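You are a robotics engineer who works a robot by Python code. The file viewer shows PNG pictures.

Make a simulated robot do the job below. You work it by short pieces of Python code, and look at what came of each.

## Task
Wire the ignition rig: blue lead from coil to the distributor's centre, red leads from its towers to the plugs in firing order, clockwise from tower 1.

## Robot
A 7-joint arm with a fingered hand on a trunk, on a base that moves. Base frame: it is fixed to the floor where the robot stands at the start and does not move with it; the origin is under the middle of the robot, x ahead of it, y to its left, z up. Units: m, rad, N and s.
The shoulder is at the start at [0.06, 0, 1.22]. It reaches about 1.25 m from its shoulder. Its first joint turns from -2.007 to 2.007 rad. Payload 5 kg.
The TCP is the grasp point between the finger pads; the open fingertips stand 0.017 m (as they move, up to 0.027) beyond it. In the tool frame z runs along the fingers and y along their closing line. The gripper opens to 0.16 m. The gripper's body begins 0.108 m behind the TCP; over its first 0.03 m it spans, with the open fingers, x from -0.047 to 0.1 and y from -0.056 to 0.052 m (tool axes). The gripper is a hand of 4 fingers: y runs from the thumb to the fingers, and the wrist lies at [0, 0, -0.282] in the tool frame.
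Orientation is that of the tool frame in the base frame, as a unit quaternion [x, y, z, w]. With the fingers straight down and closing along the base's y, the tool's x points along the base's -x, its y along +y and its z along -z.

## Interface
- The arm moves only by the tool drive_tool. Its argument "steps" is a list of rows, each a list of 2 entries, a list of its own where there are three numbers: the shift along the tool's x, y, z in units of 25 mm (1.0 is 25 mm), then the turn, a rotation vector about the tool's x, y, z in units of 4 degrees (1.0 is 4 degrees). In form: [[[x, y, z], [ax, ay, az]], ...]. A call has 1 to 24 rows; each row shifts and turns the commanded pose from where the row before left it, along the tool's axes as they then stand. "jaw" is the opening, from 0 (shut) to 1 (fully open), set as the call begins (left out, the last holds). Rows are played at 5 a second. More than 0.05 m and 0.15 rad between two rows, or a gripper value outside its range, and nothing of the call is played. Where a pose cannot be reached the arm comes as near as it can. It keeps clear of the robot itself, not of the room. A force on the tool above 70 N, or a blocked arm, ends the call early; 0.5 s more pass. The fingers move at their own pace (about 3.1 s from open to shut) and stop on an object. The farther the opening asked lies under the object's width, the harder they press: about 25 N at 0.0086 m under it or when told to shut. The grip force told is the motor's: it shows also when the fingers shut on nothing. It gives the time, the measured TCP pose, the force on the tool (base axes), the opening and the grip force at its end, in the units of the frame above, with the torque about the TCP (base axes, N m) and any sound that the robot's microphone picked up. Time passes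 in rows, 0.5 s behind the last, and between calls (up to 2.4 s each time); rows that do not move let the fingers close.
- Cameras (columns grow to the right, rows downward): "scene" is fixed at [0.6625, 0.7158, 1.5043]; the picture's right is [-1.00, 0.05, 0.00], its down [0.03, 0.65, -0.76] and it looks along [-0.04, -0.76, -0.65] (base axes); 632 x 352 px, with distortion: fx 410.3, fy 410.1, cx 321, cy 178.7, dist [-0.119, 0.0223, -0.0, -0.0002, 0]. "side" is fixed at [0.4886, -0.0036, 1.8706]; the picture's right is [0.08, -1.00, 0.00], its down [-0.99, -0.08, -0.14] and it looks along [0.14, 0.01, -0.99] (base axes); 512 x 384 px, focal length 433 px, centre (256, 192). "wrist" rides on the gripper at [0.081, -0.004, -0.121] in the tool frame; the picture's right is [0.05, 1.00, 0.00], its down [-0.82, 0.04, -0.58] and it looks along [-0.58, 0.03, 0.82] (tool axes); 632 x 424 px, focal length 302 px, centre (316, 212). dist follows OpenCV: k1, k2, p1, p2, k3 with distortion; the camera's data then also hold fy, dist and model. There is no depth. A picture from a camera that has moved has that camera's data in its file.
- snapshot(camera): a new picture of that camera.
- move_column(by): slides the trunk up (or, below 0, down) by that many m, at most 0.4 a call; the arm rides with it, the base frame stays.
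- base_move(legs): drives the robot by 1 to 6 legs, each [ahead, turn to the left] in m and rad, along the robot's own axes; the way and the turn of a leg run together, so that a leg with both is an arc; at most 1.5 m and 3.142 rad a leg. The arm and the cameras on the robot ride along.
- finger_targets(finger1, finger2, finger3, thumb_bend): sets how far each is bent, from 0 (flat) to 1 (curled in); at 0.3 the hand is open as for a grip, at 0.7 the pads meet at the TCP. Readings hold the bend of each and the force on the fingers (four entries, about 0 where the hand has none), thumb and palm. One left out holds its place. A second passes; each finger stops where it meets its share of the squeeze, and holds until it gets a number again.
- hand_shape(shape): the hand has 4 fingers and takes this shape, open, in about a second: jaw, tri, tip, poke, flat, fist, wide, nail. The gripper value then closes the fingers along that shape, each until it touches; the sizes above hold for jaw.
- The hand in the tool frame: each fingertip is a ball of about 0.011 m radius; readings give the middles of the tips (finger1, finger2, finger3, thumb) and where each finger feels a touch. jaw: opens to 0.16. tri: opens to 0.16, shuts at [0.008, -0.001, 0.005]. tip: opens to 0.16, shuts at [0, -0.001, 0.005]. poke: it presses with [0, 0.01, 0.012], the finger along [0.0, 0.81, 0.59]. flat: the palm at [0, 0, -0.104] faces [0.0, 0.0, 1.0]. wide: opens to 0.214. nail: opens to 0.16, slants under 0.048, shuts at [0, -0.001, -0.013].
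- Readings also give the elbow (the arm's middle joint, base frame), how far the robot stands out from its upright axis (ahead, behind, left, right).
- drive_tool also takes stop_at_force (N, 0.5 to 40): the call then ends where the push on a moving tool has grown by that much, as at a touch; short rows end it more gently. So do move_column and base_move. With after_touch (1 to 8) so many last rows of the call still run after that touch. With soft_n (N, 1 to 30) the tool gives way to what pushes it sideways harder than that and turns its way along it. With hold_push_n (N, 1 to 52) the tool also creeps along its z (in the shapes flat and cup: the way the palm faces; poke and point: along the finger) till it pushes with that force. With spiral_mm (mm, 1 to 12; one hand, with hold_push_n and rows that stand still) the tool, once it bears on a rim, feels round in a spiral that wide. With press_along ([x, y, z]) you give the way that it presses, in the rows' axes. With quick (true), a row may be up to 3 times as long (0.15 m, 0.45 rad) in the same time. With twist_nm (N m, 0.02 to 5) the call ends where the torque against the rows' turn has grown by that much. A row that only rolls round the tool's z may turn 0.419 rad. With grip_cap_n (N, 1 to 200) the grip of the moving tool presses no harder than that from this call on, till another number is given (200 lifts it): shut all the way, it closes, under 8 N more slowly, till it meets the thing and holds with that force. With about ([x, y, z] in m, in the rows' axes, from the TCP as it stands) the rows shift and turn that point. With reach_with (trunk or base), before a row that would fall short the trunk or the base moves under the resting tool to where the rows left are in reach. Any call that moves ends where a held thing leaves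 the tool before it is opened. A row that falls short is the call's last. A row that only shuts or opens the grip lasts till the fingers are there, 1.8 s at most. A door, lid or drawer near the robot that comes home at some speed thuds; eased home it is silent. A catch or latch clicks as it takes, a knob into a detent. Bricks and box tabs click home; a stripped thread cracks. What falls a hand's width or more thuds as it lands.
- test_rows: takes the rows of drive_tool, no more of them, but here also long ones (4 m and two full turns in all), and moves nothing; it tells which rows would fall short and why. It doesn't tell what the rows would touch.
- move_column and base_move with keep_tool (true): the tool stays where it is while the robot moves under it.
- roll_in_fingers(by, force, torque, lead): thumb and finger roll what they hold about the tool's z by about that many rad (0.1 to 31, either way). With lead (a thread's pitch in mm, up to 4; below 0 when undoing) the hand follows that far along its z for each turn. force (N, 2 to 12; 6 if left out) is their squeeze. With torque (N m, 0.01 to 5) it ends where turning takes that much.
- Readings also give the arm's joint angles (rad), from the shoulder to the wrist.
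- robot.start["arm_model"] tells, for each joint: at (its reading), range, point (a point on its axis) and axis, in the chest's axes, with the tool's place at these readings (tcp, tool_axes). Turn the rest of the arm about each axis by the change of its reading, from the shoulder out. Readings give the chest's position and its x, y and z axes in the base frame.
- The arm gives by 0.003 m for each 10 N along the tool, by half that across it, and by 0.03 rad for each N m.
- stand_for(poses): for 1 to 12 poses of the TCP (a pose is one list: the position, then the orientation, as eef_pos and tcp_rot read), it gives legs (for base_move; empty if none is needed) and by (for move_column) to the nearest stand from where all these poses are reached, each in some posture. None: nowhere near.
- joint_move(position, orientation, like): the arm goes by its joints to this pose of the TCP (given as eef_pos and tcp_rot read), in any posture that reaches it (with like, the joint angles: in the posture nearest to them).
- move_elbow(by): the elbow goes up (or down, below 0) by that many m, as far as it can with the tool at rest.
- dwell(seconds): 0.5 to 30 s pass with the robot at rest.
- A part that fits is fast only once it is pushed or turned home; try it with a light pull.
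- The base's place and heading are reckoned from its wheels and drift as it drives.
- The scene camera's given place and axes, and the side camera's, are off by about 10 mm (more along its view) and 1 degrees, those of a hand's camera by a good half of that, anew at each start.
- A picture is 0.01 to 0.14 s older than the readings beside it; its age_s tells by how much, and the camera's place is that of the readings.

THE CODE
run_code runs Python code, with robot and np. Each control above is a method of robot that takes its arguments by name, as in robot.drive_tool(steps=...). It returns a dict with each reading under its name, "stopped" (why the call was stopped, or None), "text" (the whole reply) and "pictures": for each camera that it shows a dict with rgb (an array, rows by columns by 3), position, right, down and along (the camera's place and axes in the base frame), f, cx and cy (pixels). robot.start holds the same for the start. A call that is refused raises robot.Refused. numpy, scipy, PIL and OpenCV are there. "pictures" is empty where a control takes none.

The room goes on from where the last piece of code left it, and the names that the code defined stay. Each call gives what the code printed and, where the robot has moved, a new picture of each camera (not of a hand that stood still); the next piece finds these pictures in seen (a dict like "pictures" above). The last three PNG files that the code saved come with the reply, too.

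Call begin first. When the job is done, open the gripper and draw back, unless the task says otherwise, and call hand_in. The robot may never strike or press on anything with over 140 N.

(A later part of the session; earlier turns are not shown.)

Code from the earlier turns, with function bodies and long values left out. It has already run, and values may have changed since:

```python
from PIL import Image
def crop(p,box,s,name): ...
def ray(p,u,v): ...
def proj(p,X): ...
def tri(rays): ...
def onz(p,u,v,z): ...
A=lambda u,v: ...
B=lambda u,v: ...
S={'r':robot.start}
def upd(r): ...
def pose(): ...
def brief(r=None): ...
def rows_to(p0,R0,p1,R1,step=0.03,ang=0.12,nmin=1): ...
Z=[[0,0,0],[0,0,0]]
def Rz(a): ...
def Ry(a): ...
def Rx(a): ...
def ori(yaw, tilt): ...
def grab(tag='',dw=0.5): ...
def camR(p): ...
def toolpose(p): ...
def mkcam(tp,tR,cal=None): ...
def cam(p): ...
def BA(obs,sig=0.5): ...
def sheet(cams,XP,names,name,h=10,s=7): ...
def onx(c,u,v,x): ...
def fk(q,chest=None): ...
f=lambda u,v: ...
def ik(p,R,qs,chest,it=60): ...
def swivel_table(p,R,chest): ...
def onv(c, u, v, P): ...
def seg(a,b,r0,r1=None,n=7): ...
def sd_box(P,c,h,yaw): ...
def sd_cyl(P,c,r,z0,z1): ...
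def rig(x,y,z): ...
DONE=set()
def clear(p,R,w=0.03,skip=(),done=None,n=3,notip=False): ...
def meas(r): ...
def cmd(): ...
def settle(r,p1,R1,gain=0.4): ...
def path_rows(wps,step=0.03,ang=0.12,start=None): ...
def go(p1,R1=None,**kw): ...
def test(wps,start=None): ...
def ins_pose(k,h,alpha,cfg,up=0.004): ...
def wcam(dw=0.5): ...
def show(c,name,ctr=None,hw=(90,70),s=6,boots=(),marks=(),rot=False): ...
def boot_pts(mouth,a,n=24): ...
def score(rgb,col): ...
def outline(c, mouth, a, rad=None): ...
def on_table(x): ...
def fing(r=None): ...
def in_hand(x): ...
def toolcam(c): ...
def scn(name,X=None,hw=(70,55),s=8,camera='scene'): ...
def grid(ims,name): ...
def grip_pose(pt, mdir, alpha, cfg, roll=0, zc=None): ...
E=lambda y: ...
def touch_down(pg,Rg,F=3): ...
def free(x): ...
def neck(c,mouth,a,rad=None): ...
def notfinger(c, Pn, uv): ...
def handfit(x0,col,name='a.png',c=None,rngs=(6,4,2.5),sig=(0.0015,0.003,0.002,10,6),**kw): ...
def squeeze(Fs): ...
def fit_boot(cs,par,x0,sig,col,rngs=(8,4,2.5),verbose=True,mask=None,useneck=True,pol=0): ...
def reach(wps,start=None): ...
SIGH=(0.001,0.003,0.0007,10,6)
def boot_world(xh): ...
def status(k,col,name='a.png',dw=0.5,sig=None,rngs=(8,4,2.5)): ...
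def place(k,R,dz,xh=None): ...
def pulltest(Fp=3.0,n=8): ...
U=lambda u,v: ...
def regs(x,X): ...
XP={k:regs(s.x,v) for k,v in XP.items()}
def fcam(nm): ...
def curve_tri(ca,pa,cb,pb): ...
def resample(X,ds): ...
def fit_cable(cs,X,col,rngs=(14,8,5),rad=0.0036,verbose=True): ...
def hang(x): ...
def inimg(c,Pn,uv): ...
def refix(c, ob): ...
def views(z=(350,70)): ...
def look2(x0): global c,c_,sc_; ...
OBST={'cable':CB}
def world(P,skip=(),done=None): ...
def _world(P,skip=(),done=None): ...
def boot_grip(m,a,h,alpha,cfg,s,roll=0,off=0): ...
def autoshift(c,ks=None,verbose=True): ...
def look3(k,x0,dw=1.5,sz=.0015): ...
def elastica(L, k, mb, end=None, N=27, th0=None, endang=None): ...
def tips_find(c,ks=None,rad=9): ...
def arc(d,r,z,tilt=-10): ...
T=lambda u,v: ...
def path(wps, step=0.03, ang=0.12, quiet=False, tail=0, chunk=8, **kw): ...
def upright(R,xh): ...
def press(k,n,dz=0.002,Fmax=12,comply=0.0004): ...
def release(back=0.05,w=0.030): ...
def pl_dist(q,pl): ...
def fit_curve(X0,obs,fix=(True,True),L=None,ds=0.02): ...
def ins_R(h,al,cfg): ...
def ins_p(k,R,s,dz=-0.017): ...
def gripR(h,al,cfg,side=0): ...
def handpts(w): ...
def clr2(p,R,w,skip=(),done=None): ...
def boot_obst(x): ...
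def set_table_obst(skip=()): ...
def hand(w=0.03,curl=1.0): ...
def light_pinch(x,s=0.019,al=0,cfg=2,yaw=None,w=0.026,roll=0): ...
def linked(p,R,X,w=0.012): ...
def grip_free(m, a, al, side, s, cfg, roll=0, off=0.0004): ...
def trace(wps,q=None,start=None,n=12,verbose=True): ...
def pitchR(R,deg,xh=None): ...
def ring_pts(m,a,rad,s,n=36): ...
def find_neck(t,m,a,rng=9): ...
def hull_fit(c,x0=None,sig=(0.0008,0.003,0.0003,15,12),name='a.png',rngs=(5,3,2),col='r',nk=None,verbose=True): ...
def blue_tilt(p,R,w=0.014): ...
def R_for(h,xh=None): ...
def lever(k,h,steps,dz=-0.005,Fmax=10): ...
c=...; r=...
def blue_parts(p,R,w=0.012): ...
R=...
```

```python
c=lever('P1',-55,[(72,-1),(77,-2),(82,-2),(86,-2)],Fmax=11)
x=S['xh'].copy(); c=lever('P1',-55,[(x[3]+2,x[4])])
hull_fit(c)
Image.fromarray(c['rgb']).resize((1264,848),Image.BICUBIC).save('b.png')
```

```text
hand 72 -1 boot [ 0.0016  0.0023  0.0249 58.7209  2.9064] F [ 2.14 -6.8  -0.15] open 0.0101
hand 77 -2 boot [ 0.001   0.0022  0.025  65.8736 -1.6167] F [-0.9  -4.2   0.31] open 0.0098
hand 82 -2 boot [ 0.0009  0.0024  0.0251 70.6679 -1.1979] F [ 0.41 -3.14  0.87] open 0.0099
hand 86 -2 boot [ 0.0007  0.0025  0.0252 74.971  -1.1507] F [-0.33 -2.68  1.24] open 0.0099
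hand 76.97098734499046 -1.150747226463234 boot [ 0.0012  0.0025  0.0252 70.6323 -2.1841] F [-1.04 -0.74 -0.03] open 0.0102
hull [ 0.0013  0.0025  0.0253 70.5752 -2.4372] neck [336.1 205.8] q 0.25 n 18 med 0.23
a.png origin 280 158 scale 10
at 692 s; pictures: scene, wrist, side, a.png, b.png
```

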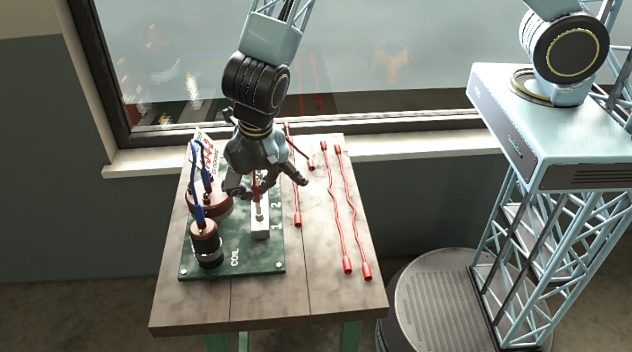

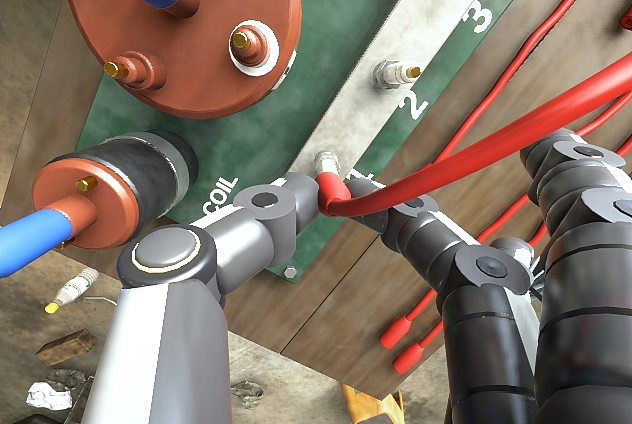

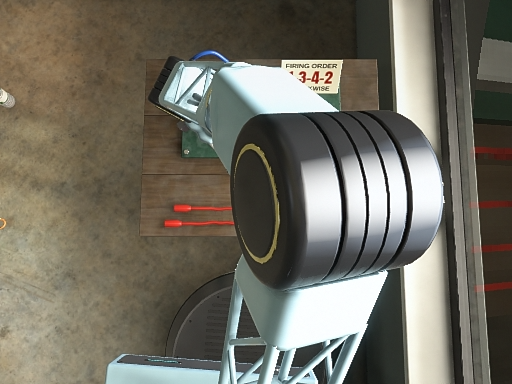

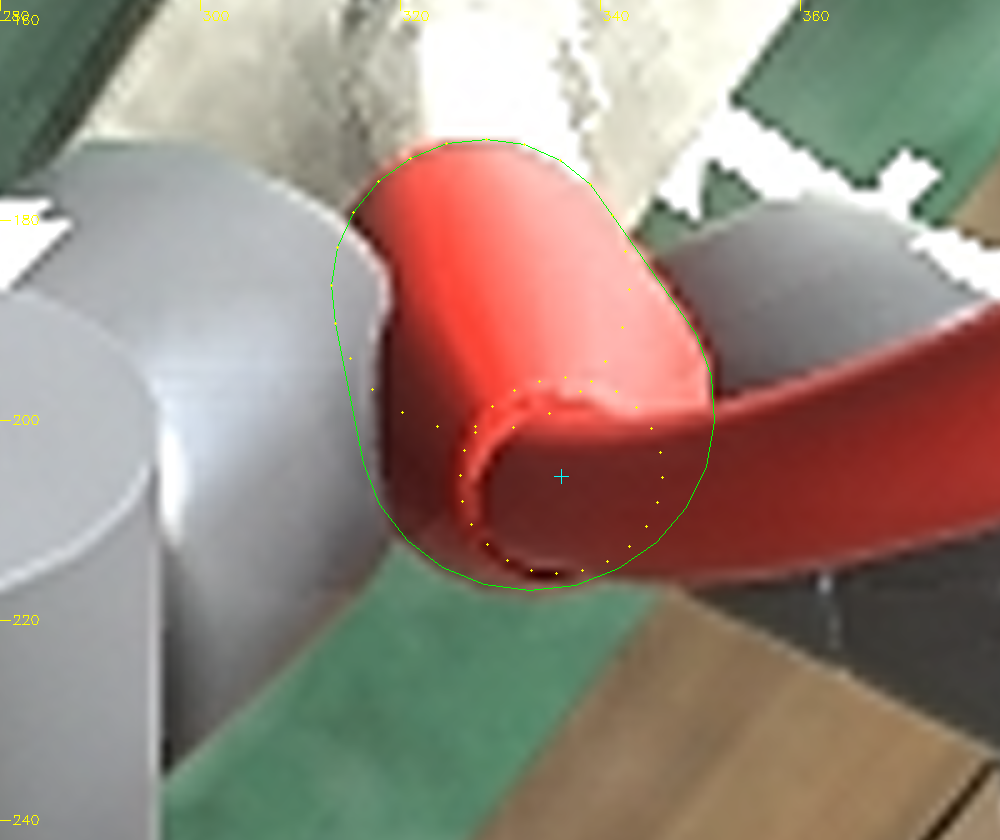

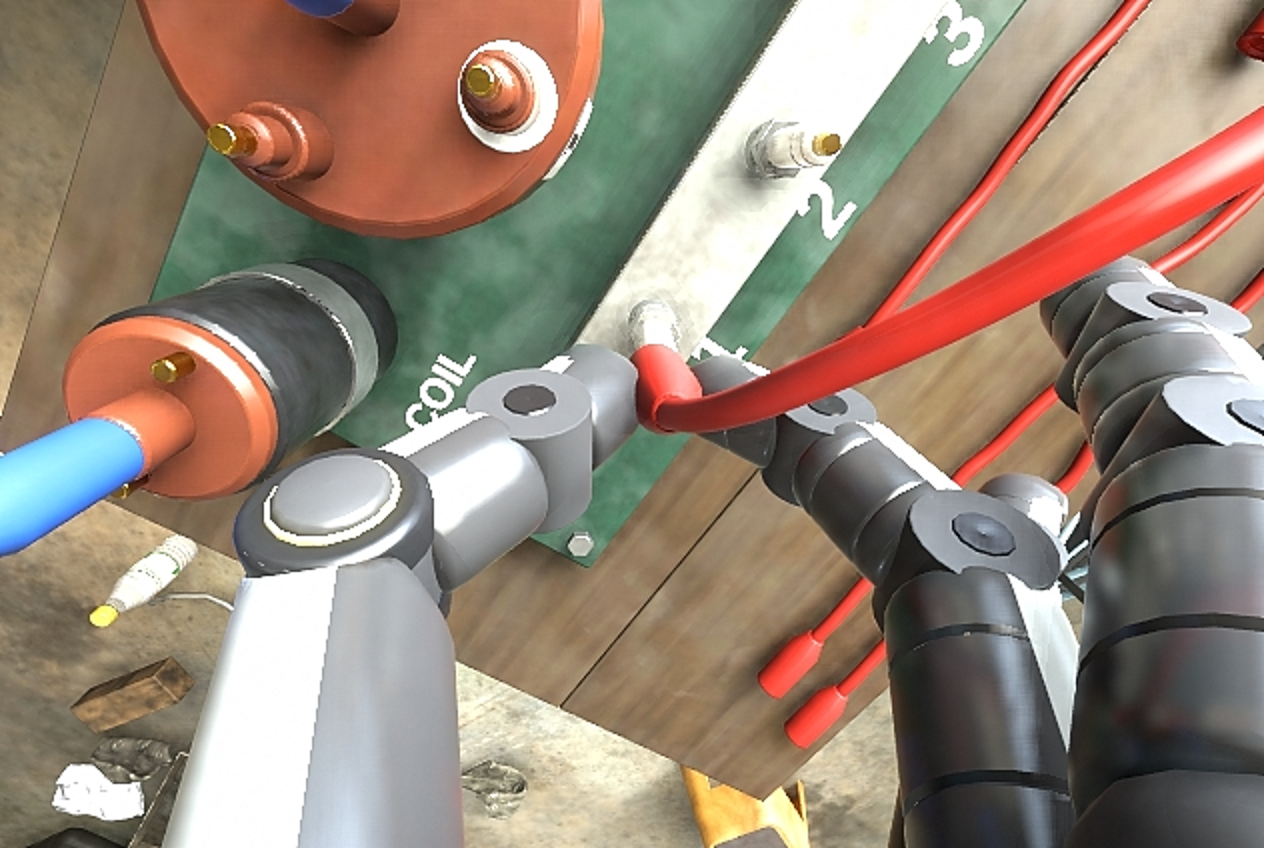

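```python
def fitnow(name=None,c=None,verbose=False,dw=0):
    c=c or wcam(dw); S['c']=c
    if S['cfg']==2: x=hull_fit(c,name=name,verbose=verbose)
    else: x=handfit(S['xh'],'r',name,c=c,sig=SIGH,rngs=(9,5,2.5),verbose=verbose)
    print('t',S['r']['clock'],'xh',x); return x
def entry(k,h,rate=(0,0),skip=None,minhard=1.5):
    # from about 10 mm over the post: refit, correct twice, go 5 mm down over the post
    for dz,lead in ((0.004,1.5),(0.002,1.0)):
        t0=S['r']['clock']; x=fitnow().copy(); x[3]+=rate[0]*lead; x[4]+=rate[1]*lead
        R=R_for(h,x); p=place(k,R,dz,x); hd_,sf=clr2(place(k,R,-0.005,x),R,0.012,(k,))
        if hd_[0]<minhard: print('too tight',hd_); return False
        if dz<0.003: break
        r=go(p,R,step=0.01,ang=0.08,quiet=True)
    r=path([(p,R),(place(k,R,-0.005,x),R)],step=0.003,ang=0.08,stop_at_force=3,tail=2,quiet=True)
    fitnow('a.png'); print('entry',r['eef_pos'],r.get('mean force'),r['stopped'],'mouth-post',((boot_world(S['xh'])[0]-XP[k])*1000).round(1))
    return not r['stopped']
xt=S['xh'].copy(); xt[3]=73; xt[4]=-3; Rt=R_for(-48,xt)
pA=place('P1',Rt,0.042,xt); pC=place('TL',Rt,0.010,xt); pB=pC+[-0.05,0.004,0.002]
for t in np.linspace(0,1,6): print(clr2(pA+(pC-pA)*t,Rt,0.012,('TL',)))
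ok=reach([(pA,Rt),(pB,Rt),(pC,Rt),(place('TL',Rt,-0.022,xt),Rt)])
if ok:
    c=lever('P1',-55,[(83,-2),(88,-2)])
    p,R=cmd()
    r=path([(p+[0,0,0.012],R),(pA,Rt),(pB,Rt),(pC,Rt)],step=0.022,ang=0.1)
    entry('TL',-48,rate=(-1,0))
    Image.fromarray(S['c']['rgb']).resize((1264,848),Image.BICUBIC).save('b.png'); scn('c.png',hw=(90,70),s=6)
```

```text
((53.3, 'ttip', 'P1'), (43.1, 'palm', 'blue'))
((43.8, 'thumb', 'coil'), (23.5, 'palm', 'blue'))
((30.5, 'thumb', 'coil'), (6.1, 'palm', 'blue'))
((22.8, 'thumb', 'coil'), (-5.3, 'thumb', 'blue'))
((22.9, 'thumb', 'coil'), (-17.7, 'thumb', 'blue'))
((12.0, 'ftip', 'C'), (-5.0, 'palm', 'blue'))
hand 83 -2 boot [ 0.0014  0.0027  0.0253 72.913  -2.6833] F [ 0.08 -2.8   0.31] open 0.0103
hand 88 -2 boot [ 0.0015  0.0029  0.0252 76.879  -2.5912] F [-0.43 -3.95  0.88] open 0.0102
pos [0.8815, 0.0922, 0.9704] q [0.904, -0.399, 0.126, 0.083] F [-1.1, -0.3, -0.4] T [0.03, -0.07, 0.04] open 0.0101 ff 25.0 stop None t 700.8
  err mm [ 1.1 -0.6  0.5] deg [ 0.01 -0.21 -0.05] q [0.227, 0.815, 0.654, 1.768, -1.056, 0.89, -2.859] elbow [0.5596, -0.0636, 1.5371]
t 700.8 xh [  0.002    0.0023   0.0252  69.7802 -11.9978]
t 701.9 xh [  0.0024   0.0023   0.0253  70.8182 -10.1338]
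a.png origin 280 158 scale 10
t 703.5 xh [  0.0009   0.001    0.0253  83.4518 -23.1796]
entry [0.8807, 0.0947, 0.9552] [-0.11, -0.73, 0.66] None mouth-post [ 8.4  2.1 -3.5]
at 704 s; pictures: scene, wrist, side, a.png, b.png, c.png
```

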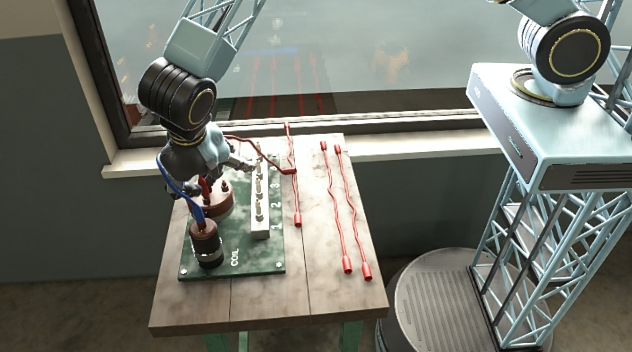

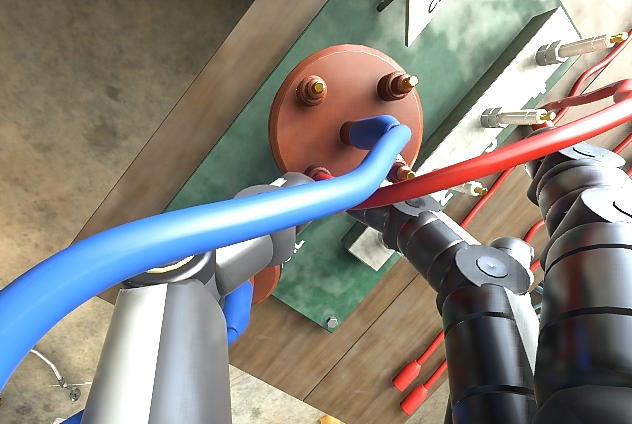

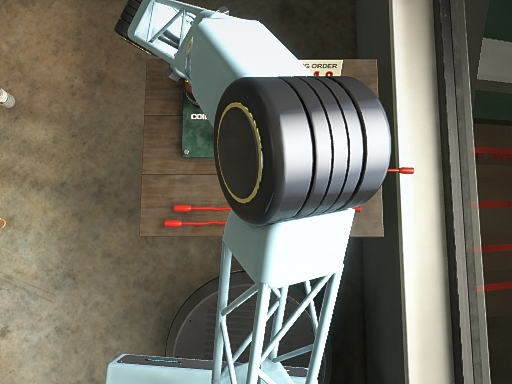

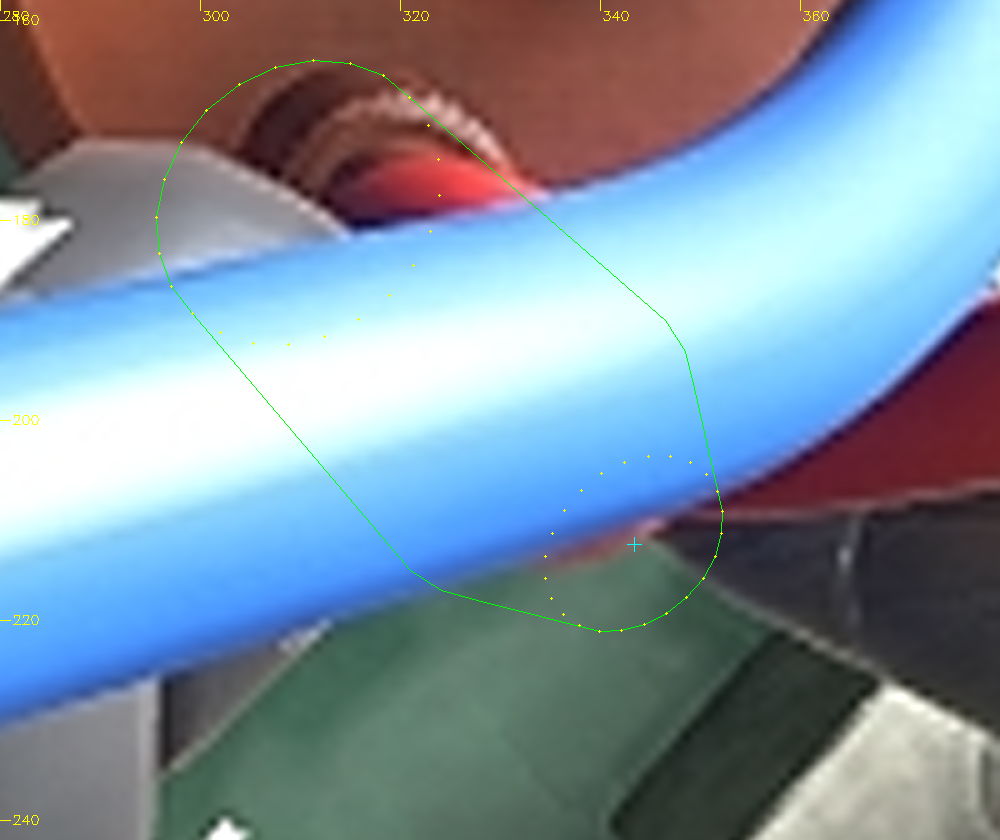

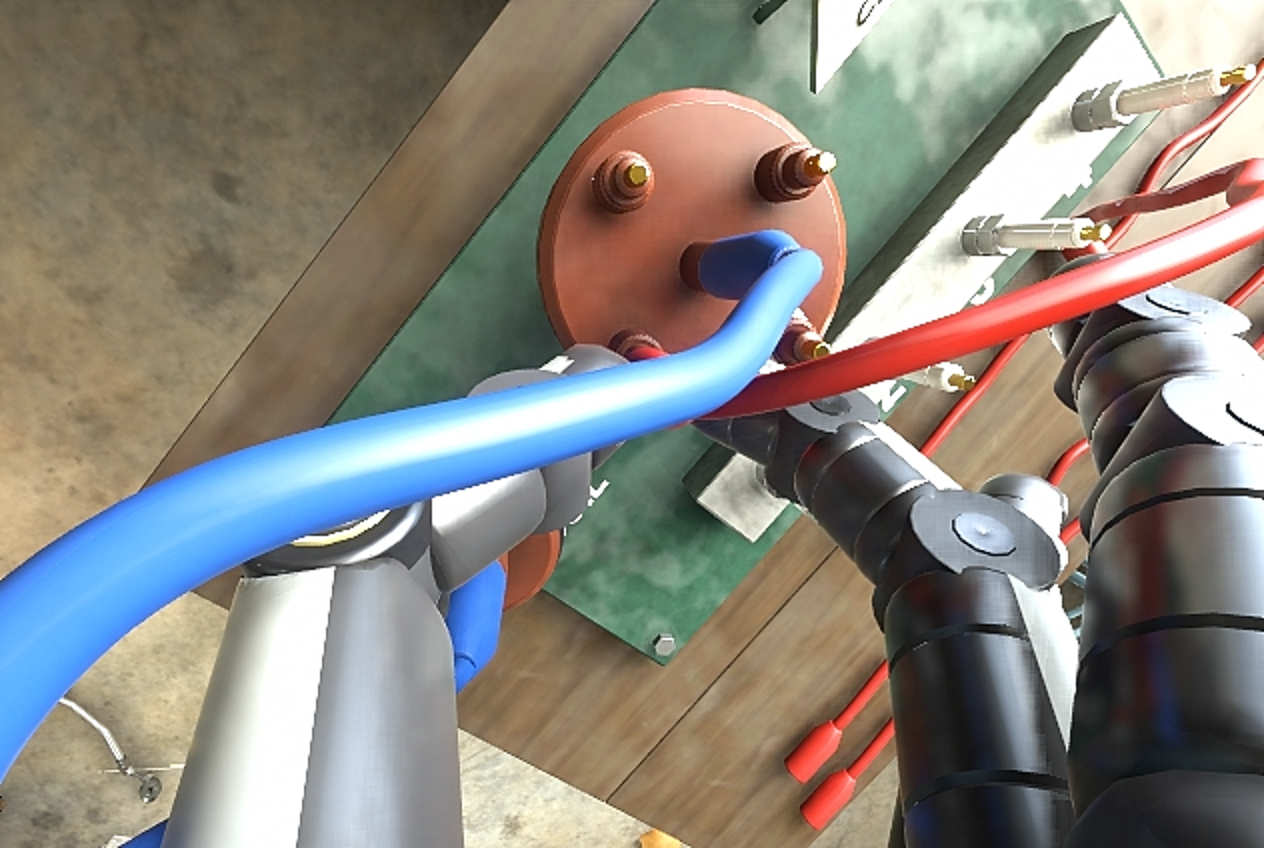

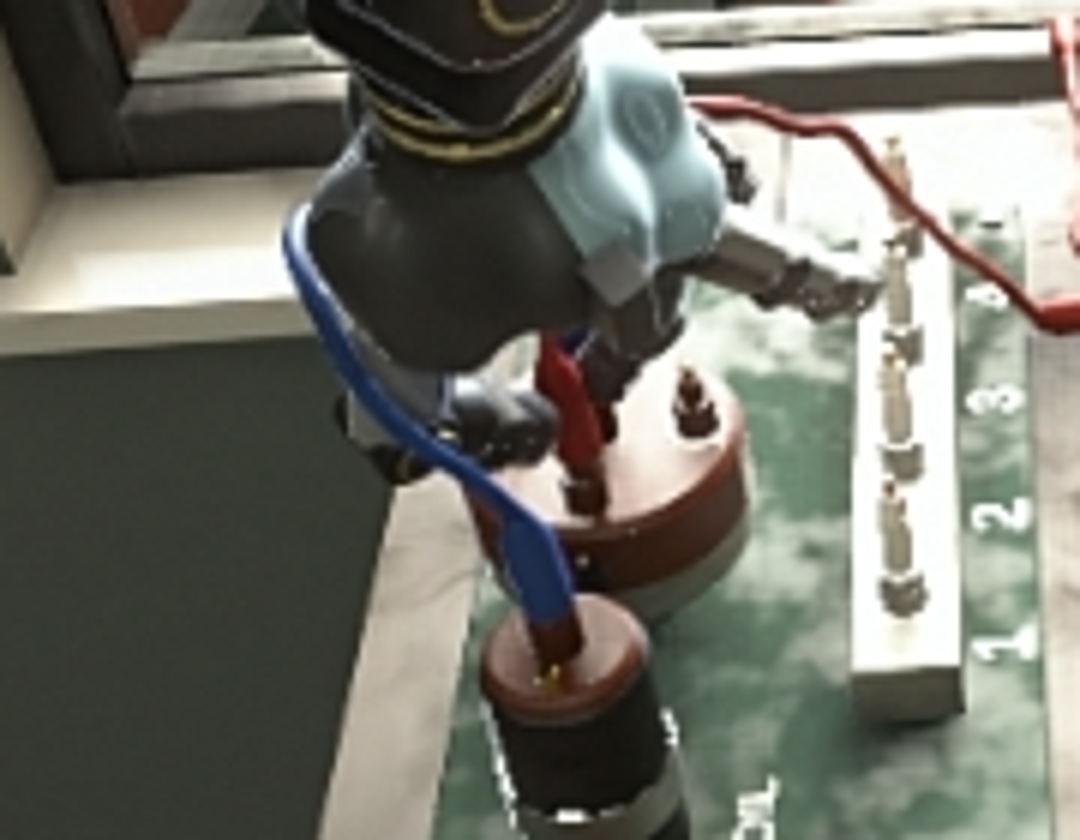

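```python
S['xh']=np.array([0.0013,0.0023,0.0253,69.5,-8.])
p,R=cmd(); print(((boot_world(S['xh'])[0]-XP['TL'])*1000).round(1),clr2(p+[0,0,-0.014],R,0.012,('TL',)))
sn=press('TL',4,dz=0.002); print(sn)
c=wcam(0); show(c,'a.png',ctr=(330,190),hw=(50,42),s=10,boots=[boot_world(S['xh'])],marks=[XP['TL']])
sc=fcam('scene'); show(sc,'b.png',ctr=(205,185),hw=(25,22),s=20,boots=[boot_world(S['xh'])])
```

```text
[-1.1  0.5 -4.7] ((11.9, 'ftip', 'C'), (-13.5, 'palm', 'blue'))
depth -6.7 z 0.9543 F [-0.05, -1.25, 1.23] open 0.0099 None
depth -8.7 z 0.9501 F [0.42, -2.56, 2.04] open 0.0099 None
depth -10.7 z 0.9517 F [0.69, -1.35, 3.7] open 0.0099 None
depth -12.7 z 0.9495 F [1.0, -0.3, 5.17] open 0.01 None
False
a.png origin 280 148 scale 10
b.png origin 180 163 scale 20
at 709 s; pictures: scene, wrist, side, a.png, b.png
```

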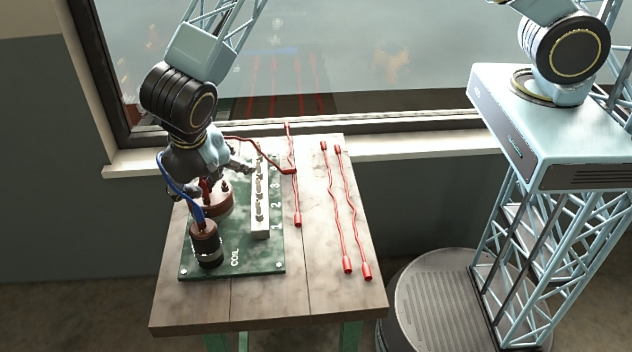

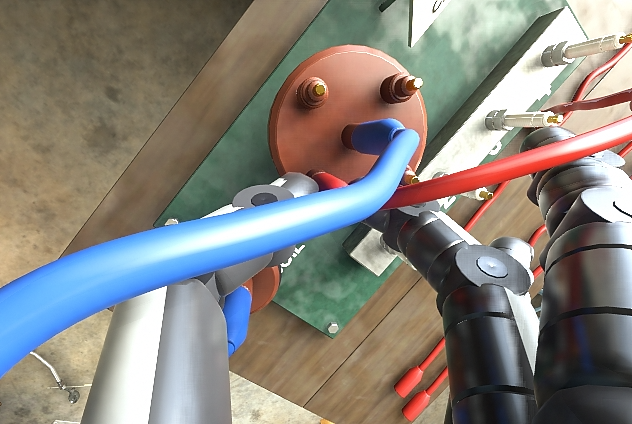

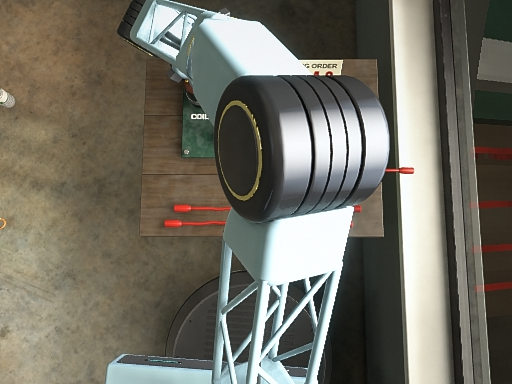

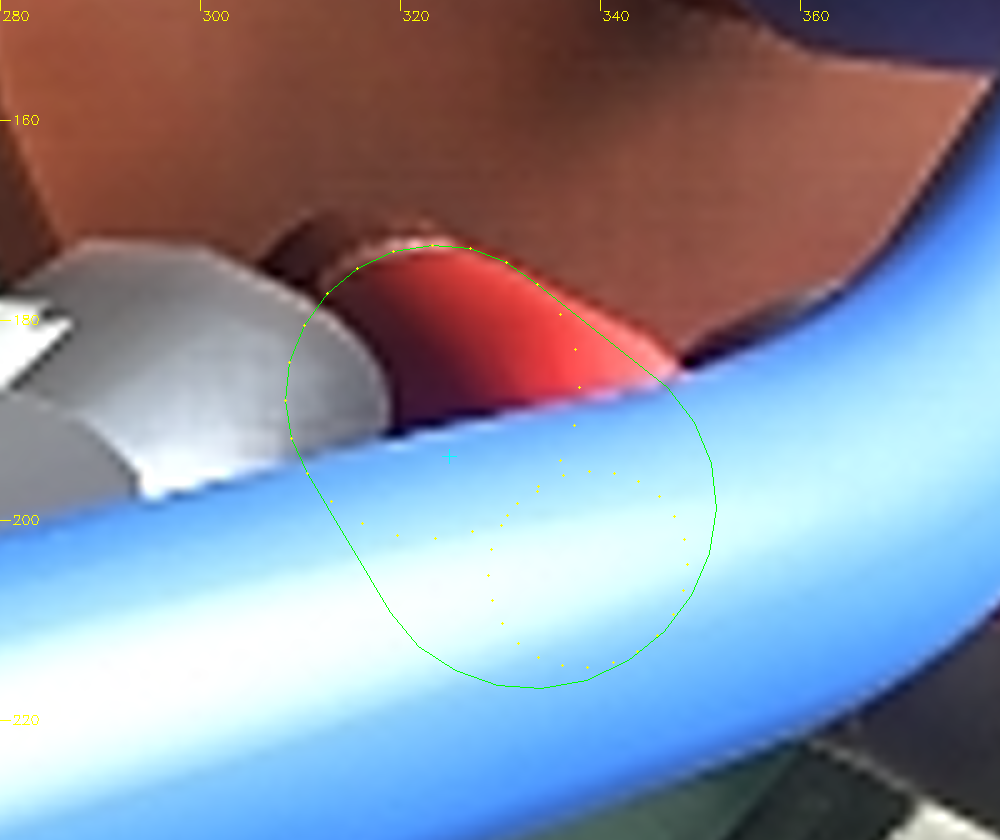

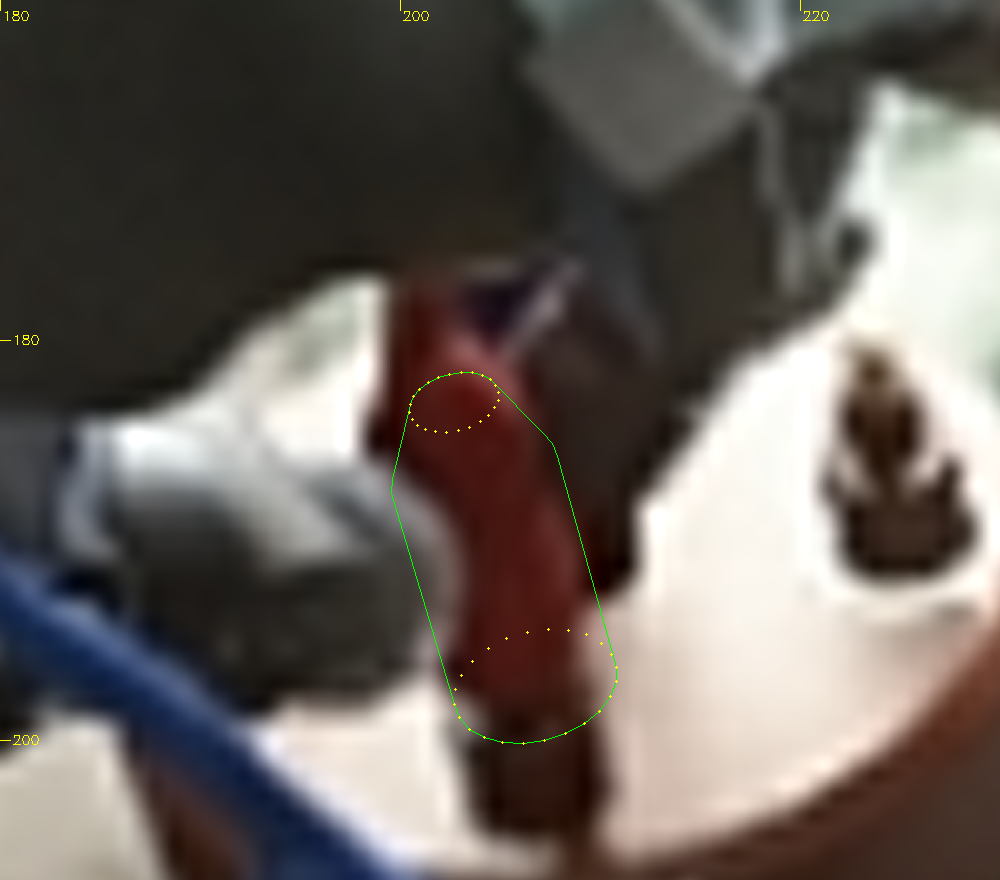

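```python
sn=press('TL',7,dz=0.002,Fmax=16); print(sn)
c=wcam(0); show(c,'a.png',ctr=(330,190),hw=(50,42),s=10)
if sn: pulltest()
sc=fcam('scene'); show(sc,'b.png',ctr=(205,185),hw=(25,22),s=20)
```

```text
depth -14.7 z 0.9478 F [0.73, -0.43, 6.74] open 0.0101 None
depth -16.7 z 0.9461 F [0.14, -0.98, 10.09] open 0.0103 None
depth -18.7 z 0.9459 F [-0.81, -0.78, 11.12] open 0.0104 None
  >> ['heard: snap']
depth -20.7 z 0.9431 F [-0.18, -1.17, 9.59] open 0.0104 None
True
a.png origin 280 148 scale 10
  up 3.0 z 0.9434 F [0.14, -0.17, 3.84]
  up 2.4 z 0.9435 F [-0.22, 1.67, -1.7]
  up 0.6 z 0.9438 F [-0.6, 2.62, -5.08]
b.png origin 180 163 scale 20
at 718 s; pictures: scene, wrist, side, a.png, b.png
```

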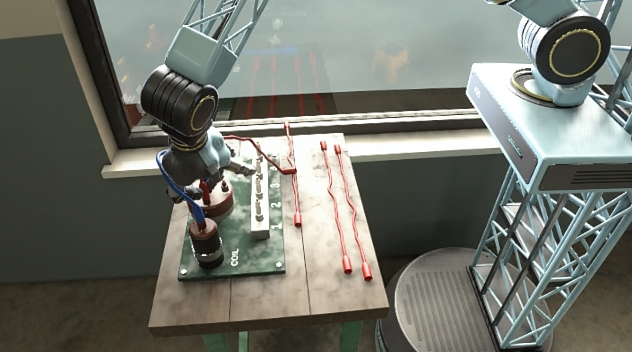

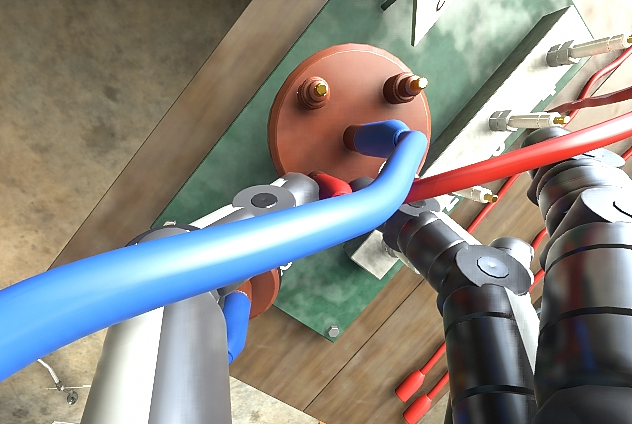

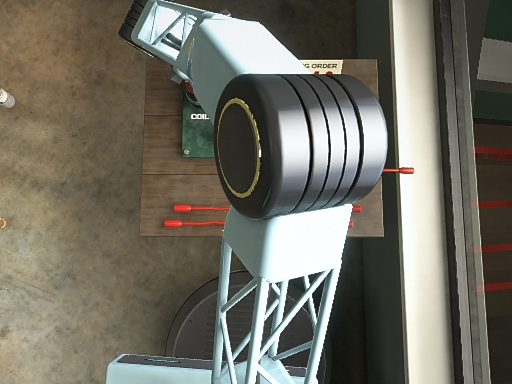

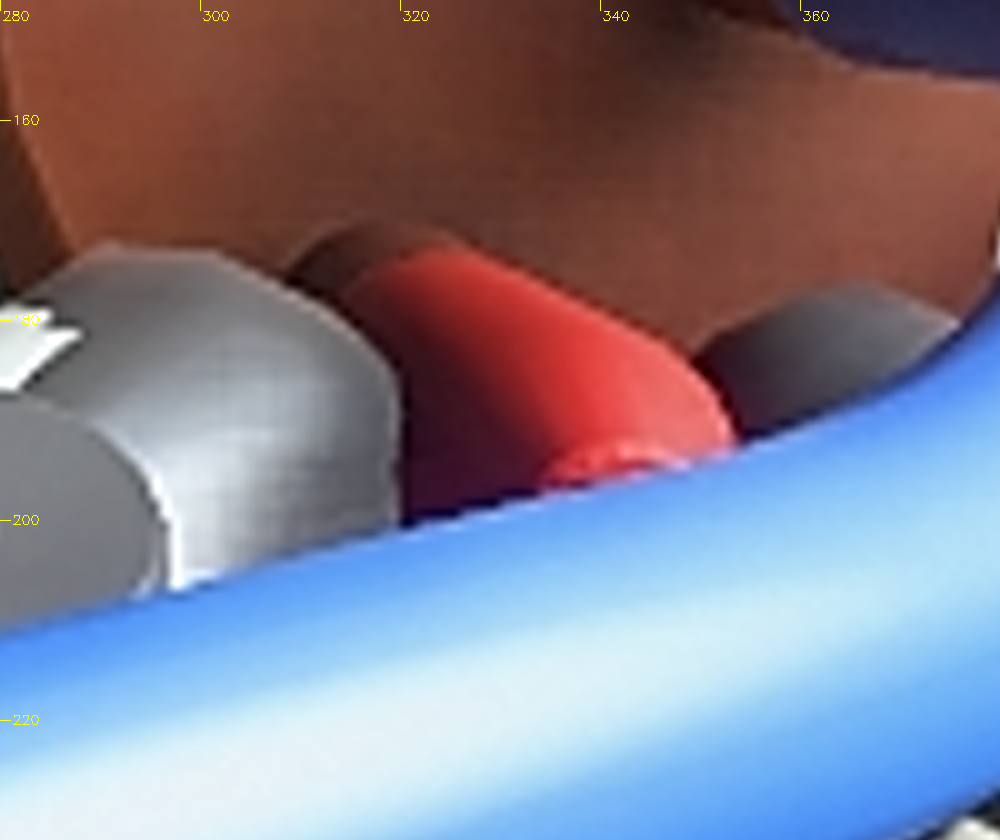

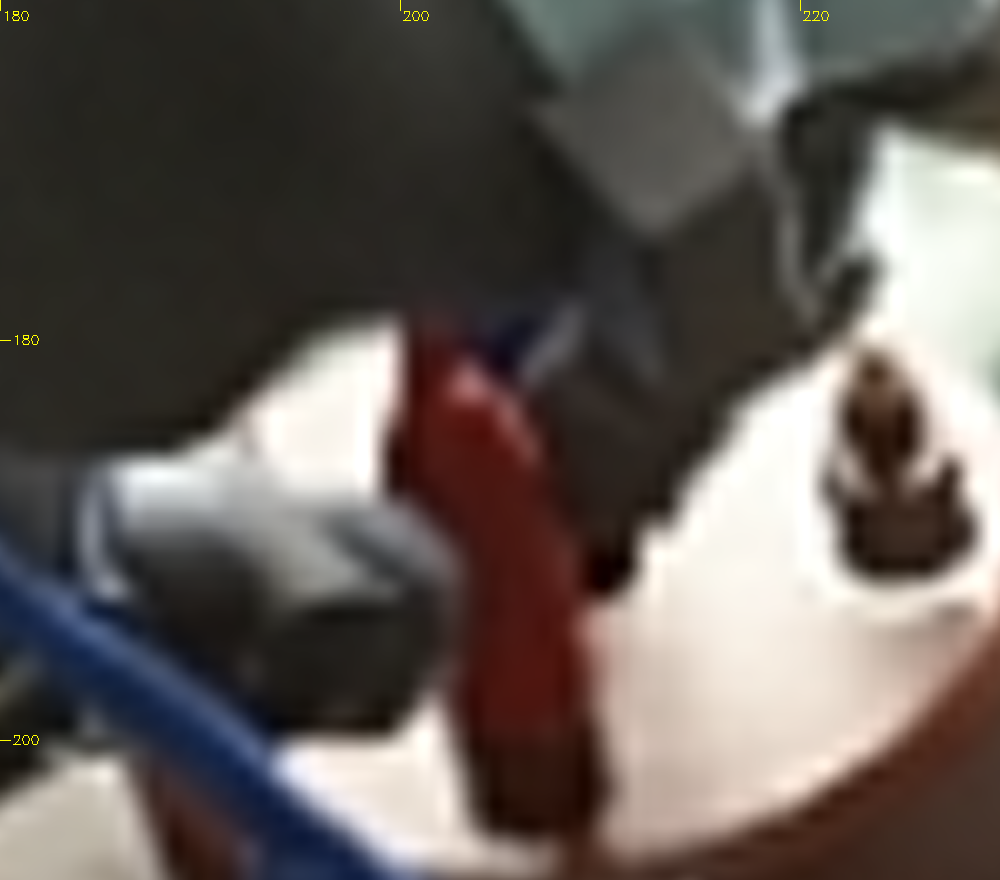

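```python
DONE.add('TL')
p,R=cmd(); F=S['r'].get('mean force')[2]; p1=p+[0,0,F*0.00025]; go(p1,R,step=0.002,tail=1,quiet=True); S['cmd']=(p1,R)
r=upd(robot.drive_tool(steps=[Z]*5,jaw=0.026/0.16,grip_cap_n=200)); fing()
p,R=cmd(); hv=Rz(-48)@np.array([1.,0,0])
W_=[p+[0,0,0.012]-hv*0.006,p+[0,0,0.022]-hv*0.022,p+[-0.03,0,0.03]-hv*0.028,p+[-0.10,0.0,0.035]-hv*0.03]
pp=p
for q in W_:
    print([clr2(pp+(q-pp)*t,R,0.026)[0] for t in (0.33,0.66,1)]); pp=q
r=path([(q,R) for q in W_],step=0.005,stop_at_force=3)
c=wcam(1.0); Image.fromarray(c['rgb']).resize((1264,848),Image.BICUBIC).save('a.png'); scn('b.png',hw=(90,70),s=6)
```

```text
tips [0.0004, 0.024, 0.0057] [-0.0004, -0.0264, 0.0042] ff [0.0, 0.0, 0.0, 0.1, 0.0, 0.0] touch None mF [-1.22, -0.04, -1.06] open 0.0265 grip 0.0
[(3.2, 'ftip', 'TL'), (4.2, 'ftip', 'TL'), (6.3, 'ttip', 'TL')]
[(8.5, 'ttip', 'TL'), (11.2, 'thumb', 'coil'), (7.0, 'thumb', 'coil')]
[(-0.6, 'thumb', 'coil'), (-2.4, 'thumb', 'coil'), (2.2, 'thumb', 'coil')]
[(19.3, 'thumb', 'coil'), (39.9, 'thumb', 'coil'), (62.2, 'thumb', 'coil')]
  >> ["stopped in row 7: the force on the tool changed by as much as was asked; the commanded pose now lies on the row's line, as far along as the tool got"]
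pos [0.8701, 0.1011, 0.959] q [0.903, -0.383, 0.126, 0.15] F [-0.2, -1.4, -0.8] T [0.05, -0.01, -0.02] open 0.0261 ff 0.1 stop stopped in row 7: the force on the tool changed by as much as was asked; the commanded pose now lies on the row's line, as far along as the tool got t 721.9
  err mm [109.4 -12.5 -19.5] deg [-0.03 -0.19  0.27] q [0.127, 0.848, 0.607, 1.724, -1.058, 1.018, -2.852] elbow [0.5812, -0.0265, 1.5231]
at 723 s; pictures: scene, wrist, side, a.png, b.png
```

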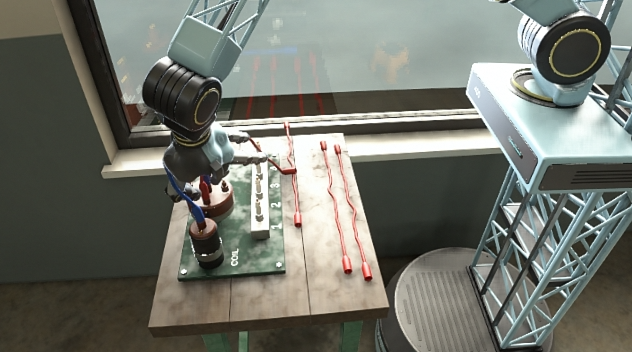

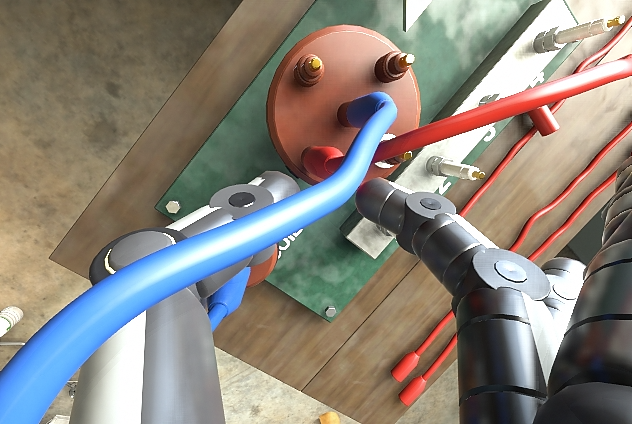

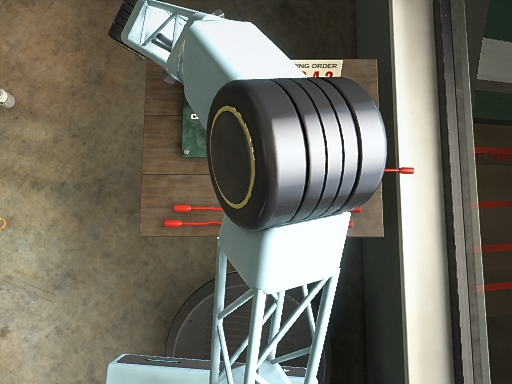

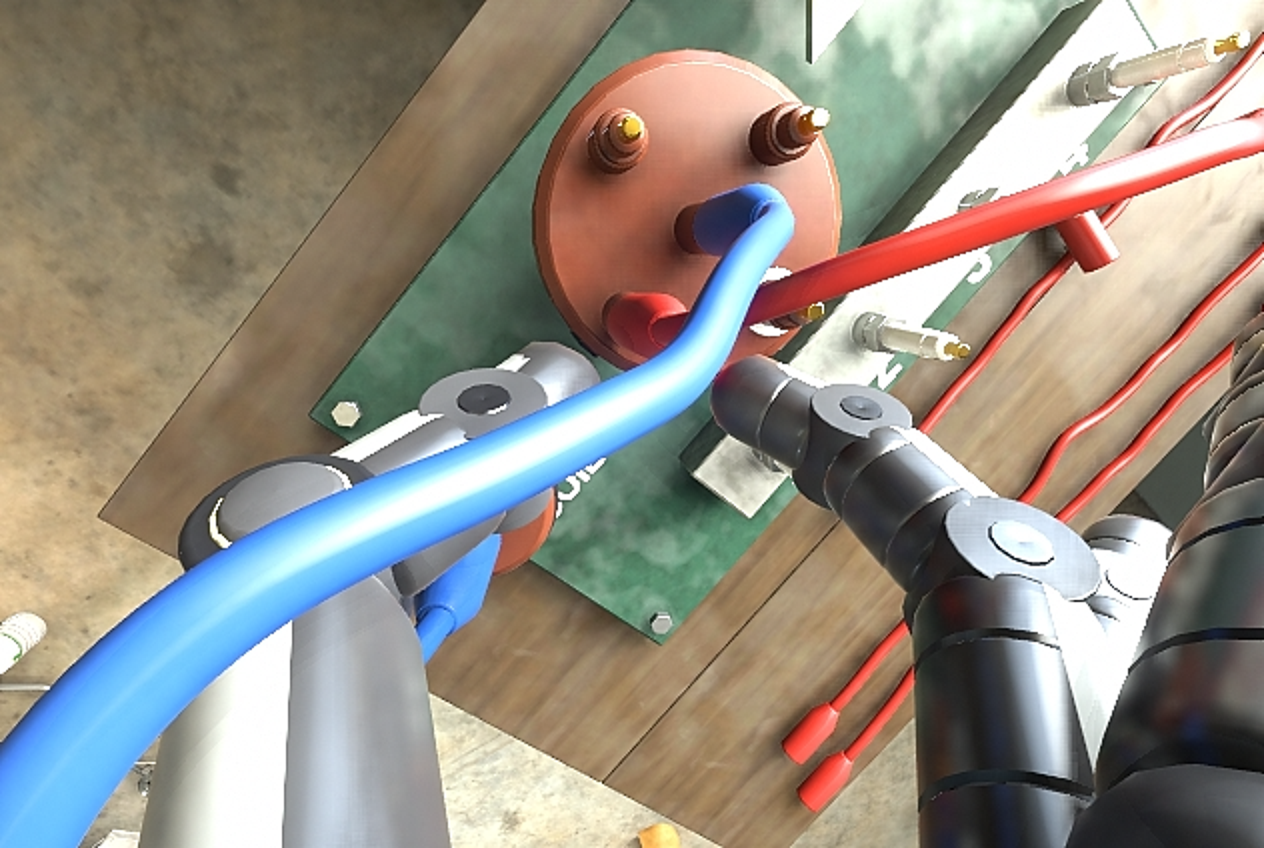

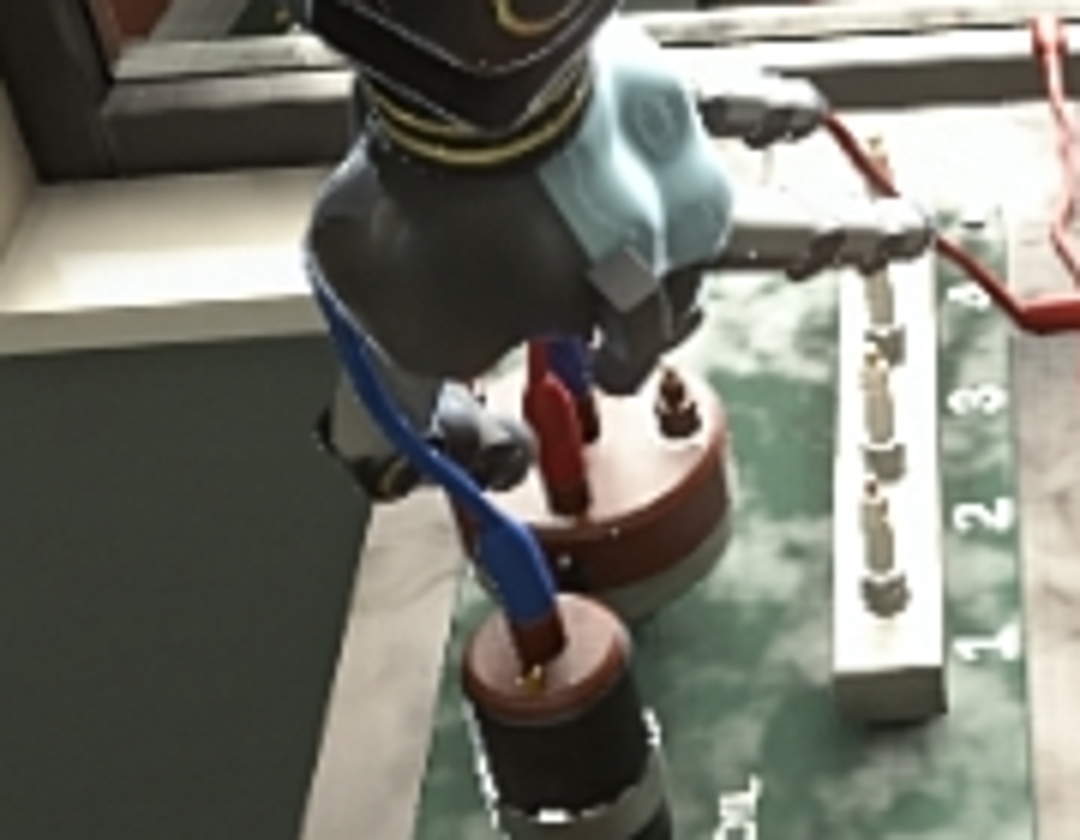

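```python
p,R=cmd()
Rw=gripR(-58,72,2,8)
W_=[(p+[-0.011,-0.003,0.010],Rw)]
pp=p
print(blue_parts(p,R,0.026),blue_parts(W_[0][0],Rw,0.026),blue_parts(W_[0][0],Rw,0.012),clr2(W_[0][0],Rw,0.026),clr2(W_[0][0],Rw,0.012))
for dx in (0.01,0.02,0.03,0.05): print(blue_parts(W_[0][0]-[dx,0,0],Rw,0.012),clr2(W_[0][0]-[dx,0,0],Rw,0.012))
r=path(W_,step=0.003,ang=0.04,stop_at_force=3,tail=2); print(r.get('mean force'))
if not r['stopped']:
    r=upd(robot.drive_tool(steps=[Z]*4,jaw=0.013/0.16)); fing()
    r=go(cmd()[0]+[-0.11,0.0,0.005],Rw,step=0.005,stop_at_force=3)
c=wcam(1.0); Image.fromarray(c['rgb']).resize((1264,848),Image.BICUBIC).save('a.png'); scn('b.png',hw=(90,70),s=6)
```

```text
th -4@67 th -15@98 th -14@98 ((4.7, 'ttip', 'TL'), (-15.7, 'thumb', 'blue')) ((1.4, 'ttip', 'TL'), (-15.3, 'thumb', 'blue'))
th -8@95 ((5.9, 'ttip', 'TL'), (-8.2, 'thumb', 'blue'))
th -2@88 ((13.1, 'ttip', 'TL'), (-1.7, 'thumb', 'blue'))
th 5@81 ((21.5, 'ttip', 'TL'), (5.0, 'thumb', 'blue'))
th 19@71 ((39.4, 'ttip', 'TL'), (19.1, 'thumb', 'blue'))
pos [0.8595, 0.0993, 0.9706] q [0.857, -0.486, 0.167, 0.018] F [-0.2, -0.5, -1.2] T [-0.01, 0.01, -0.01] open 0.028 ff 0.0 stop None t 725.5
  err mm [0.4 1.2 1.6] deg [-0.12  0.44  0.09] q [0.197, 0.721, 0.579, 1.916, -1.145, 0.691, -2.508] elbow [0.5322, -0.0469, 1.5705]
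[-0.29, 0.38, 0.27]
  tips [0.0, 0.0172, 0.0064] [0.0001, -0.0195, 0.0035] ff [0.0, 0.0, 0.0, 0.0, 0.0, 0.0] touch None mF [0.01, 0.09, -0.04] open 0.0122 grip 0.1
pos [0.75, 0.0998, 0.9754] q [0.856, -0.487, 0.171, 0.017] F [0.1, -0.3, -0.6] T [0.02, 0.01, -0.01] open 0.0122 ff 0.0 stop None t 732.4
  err mm [0.7 1.2 0.8] deg [-0.22 -0.03 -0.03] q [0.169, 0.572, 0.56, 2.196, -1.26, 0.592, -2.265] elbow [0.4795, -0.0271, 1.6214]
at 733 s; pictures: scene, wrist, side, a.png, b.png
```

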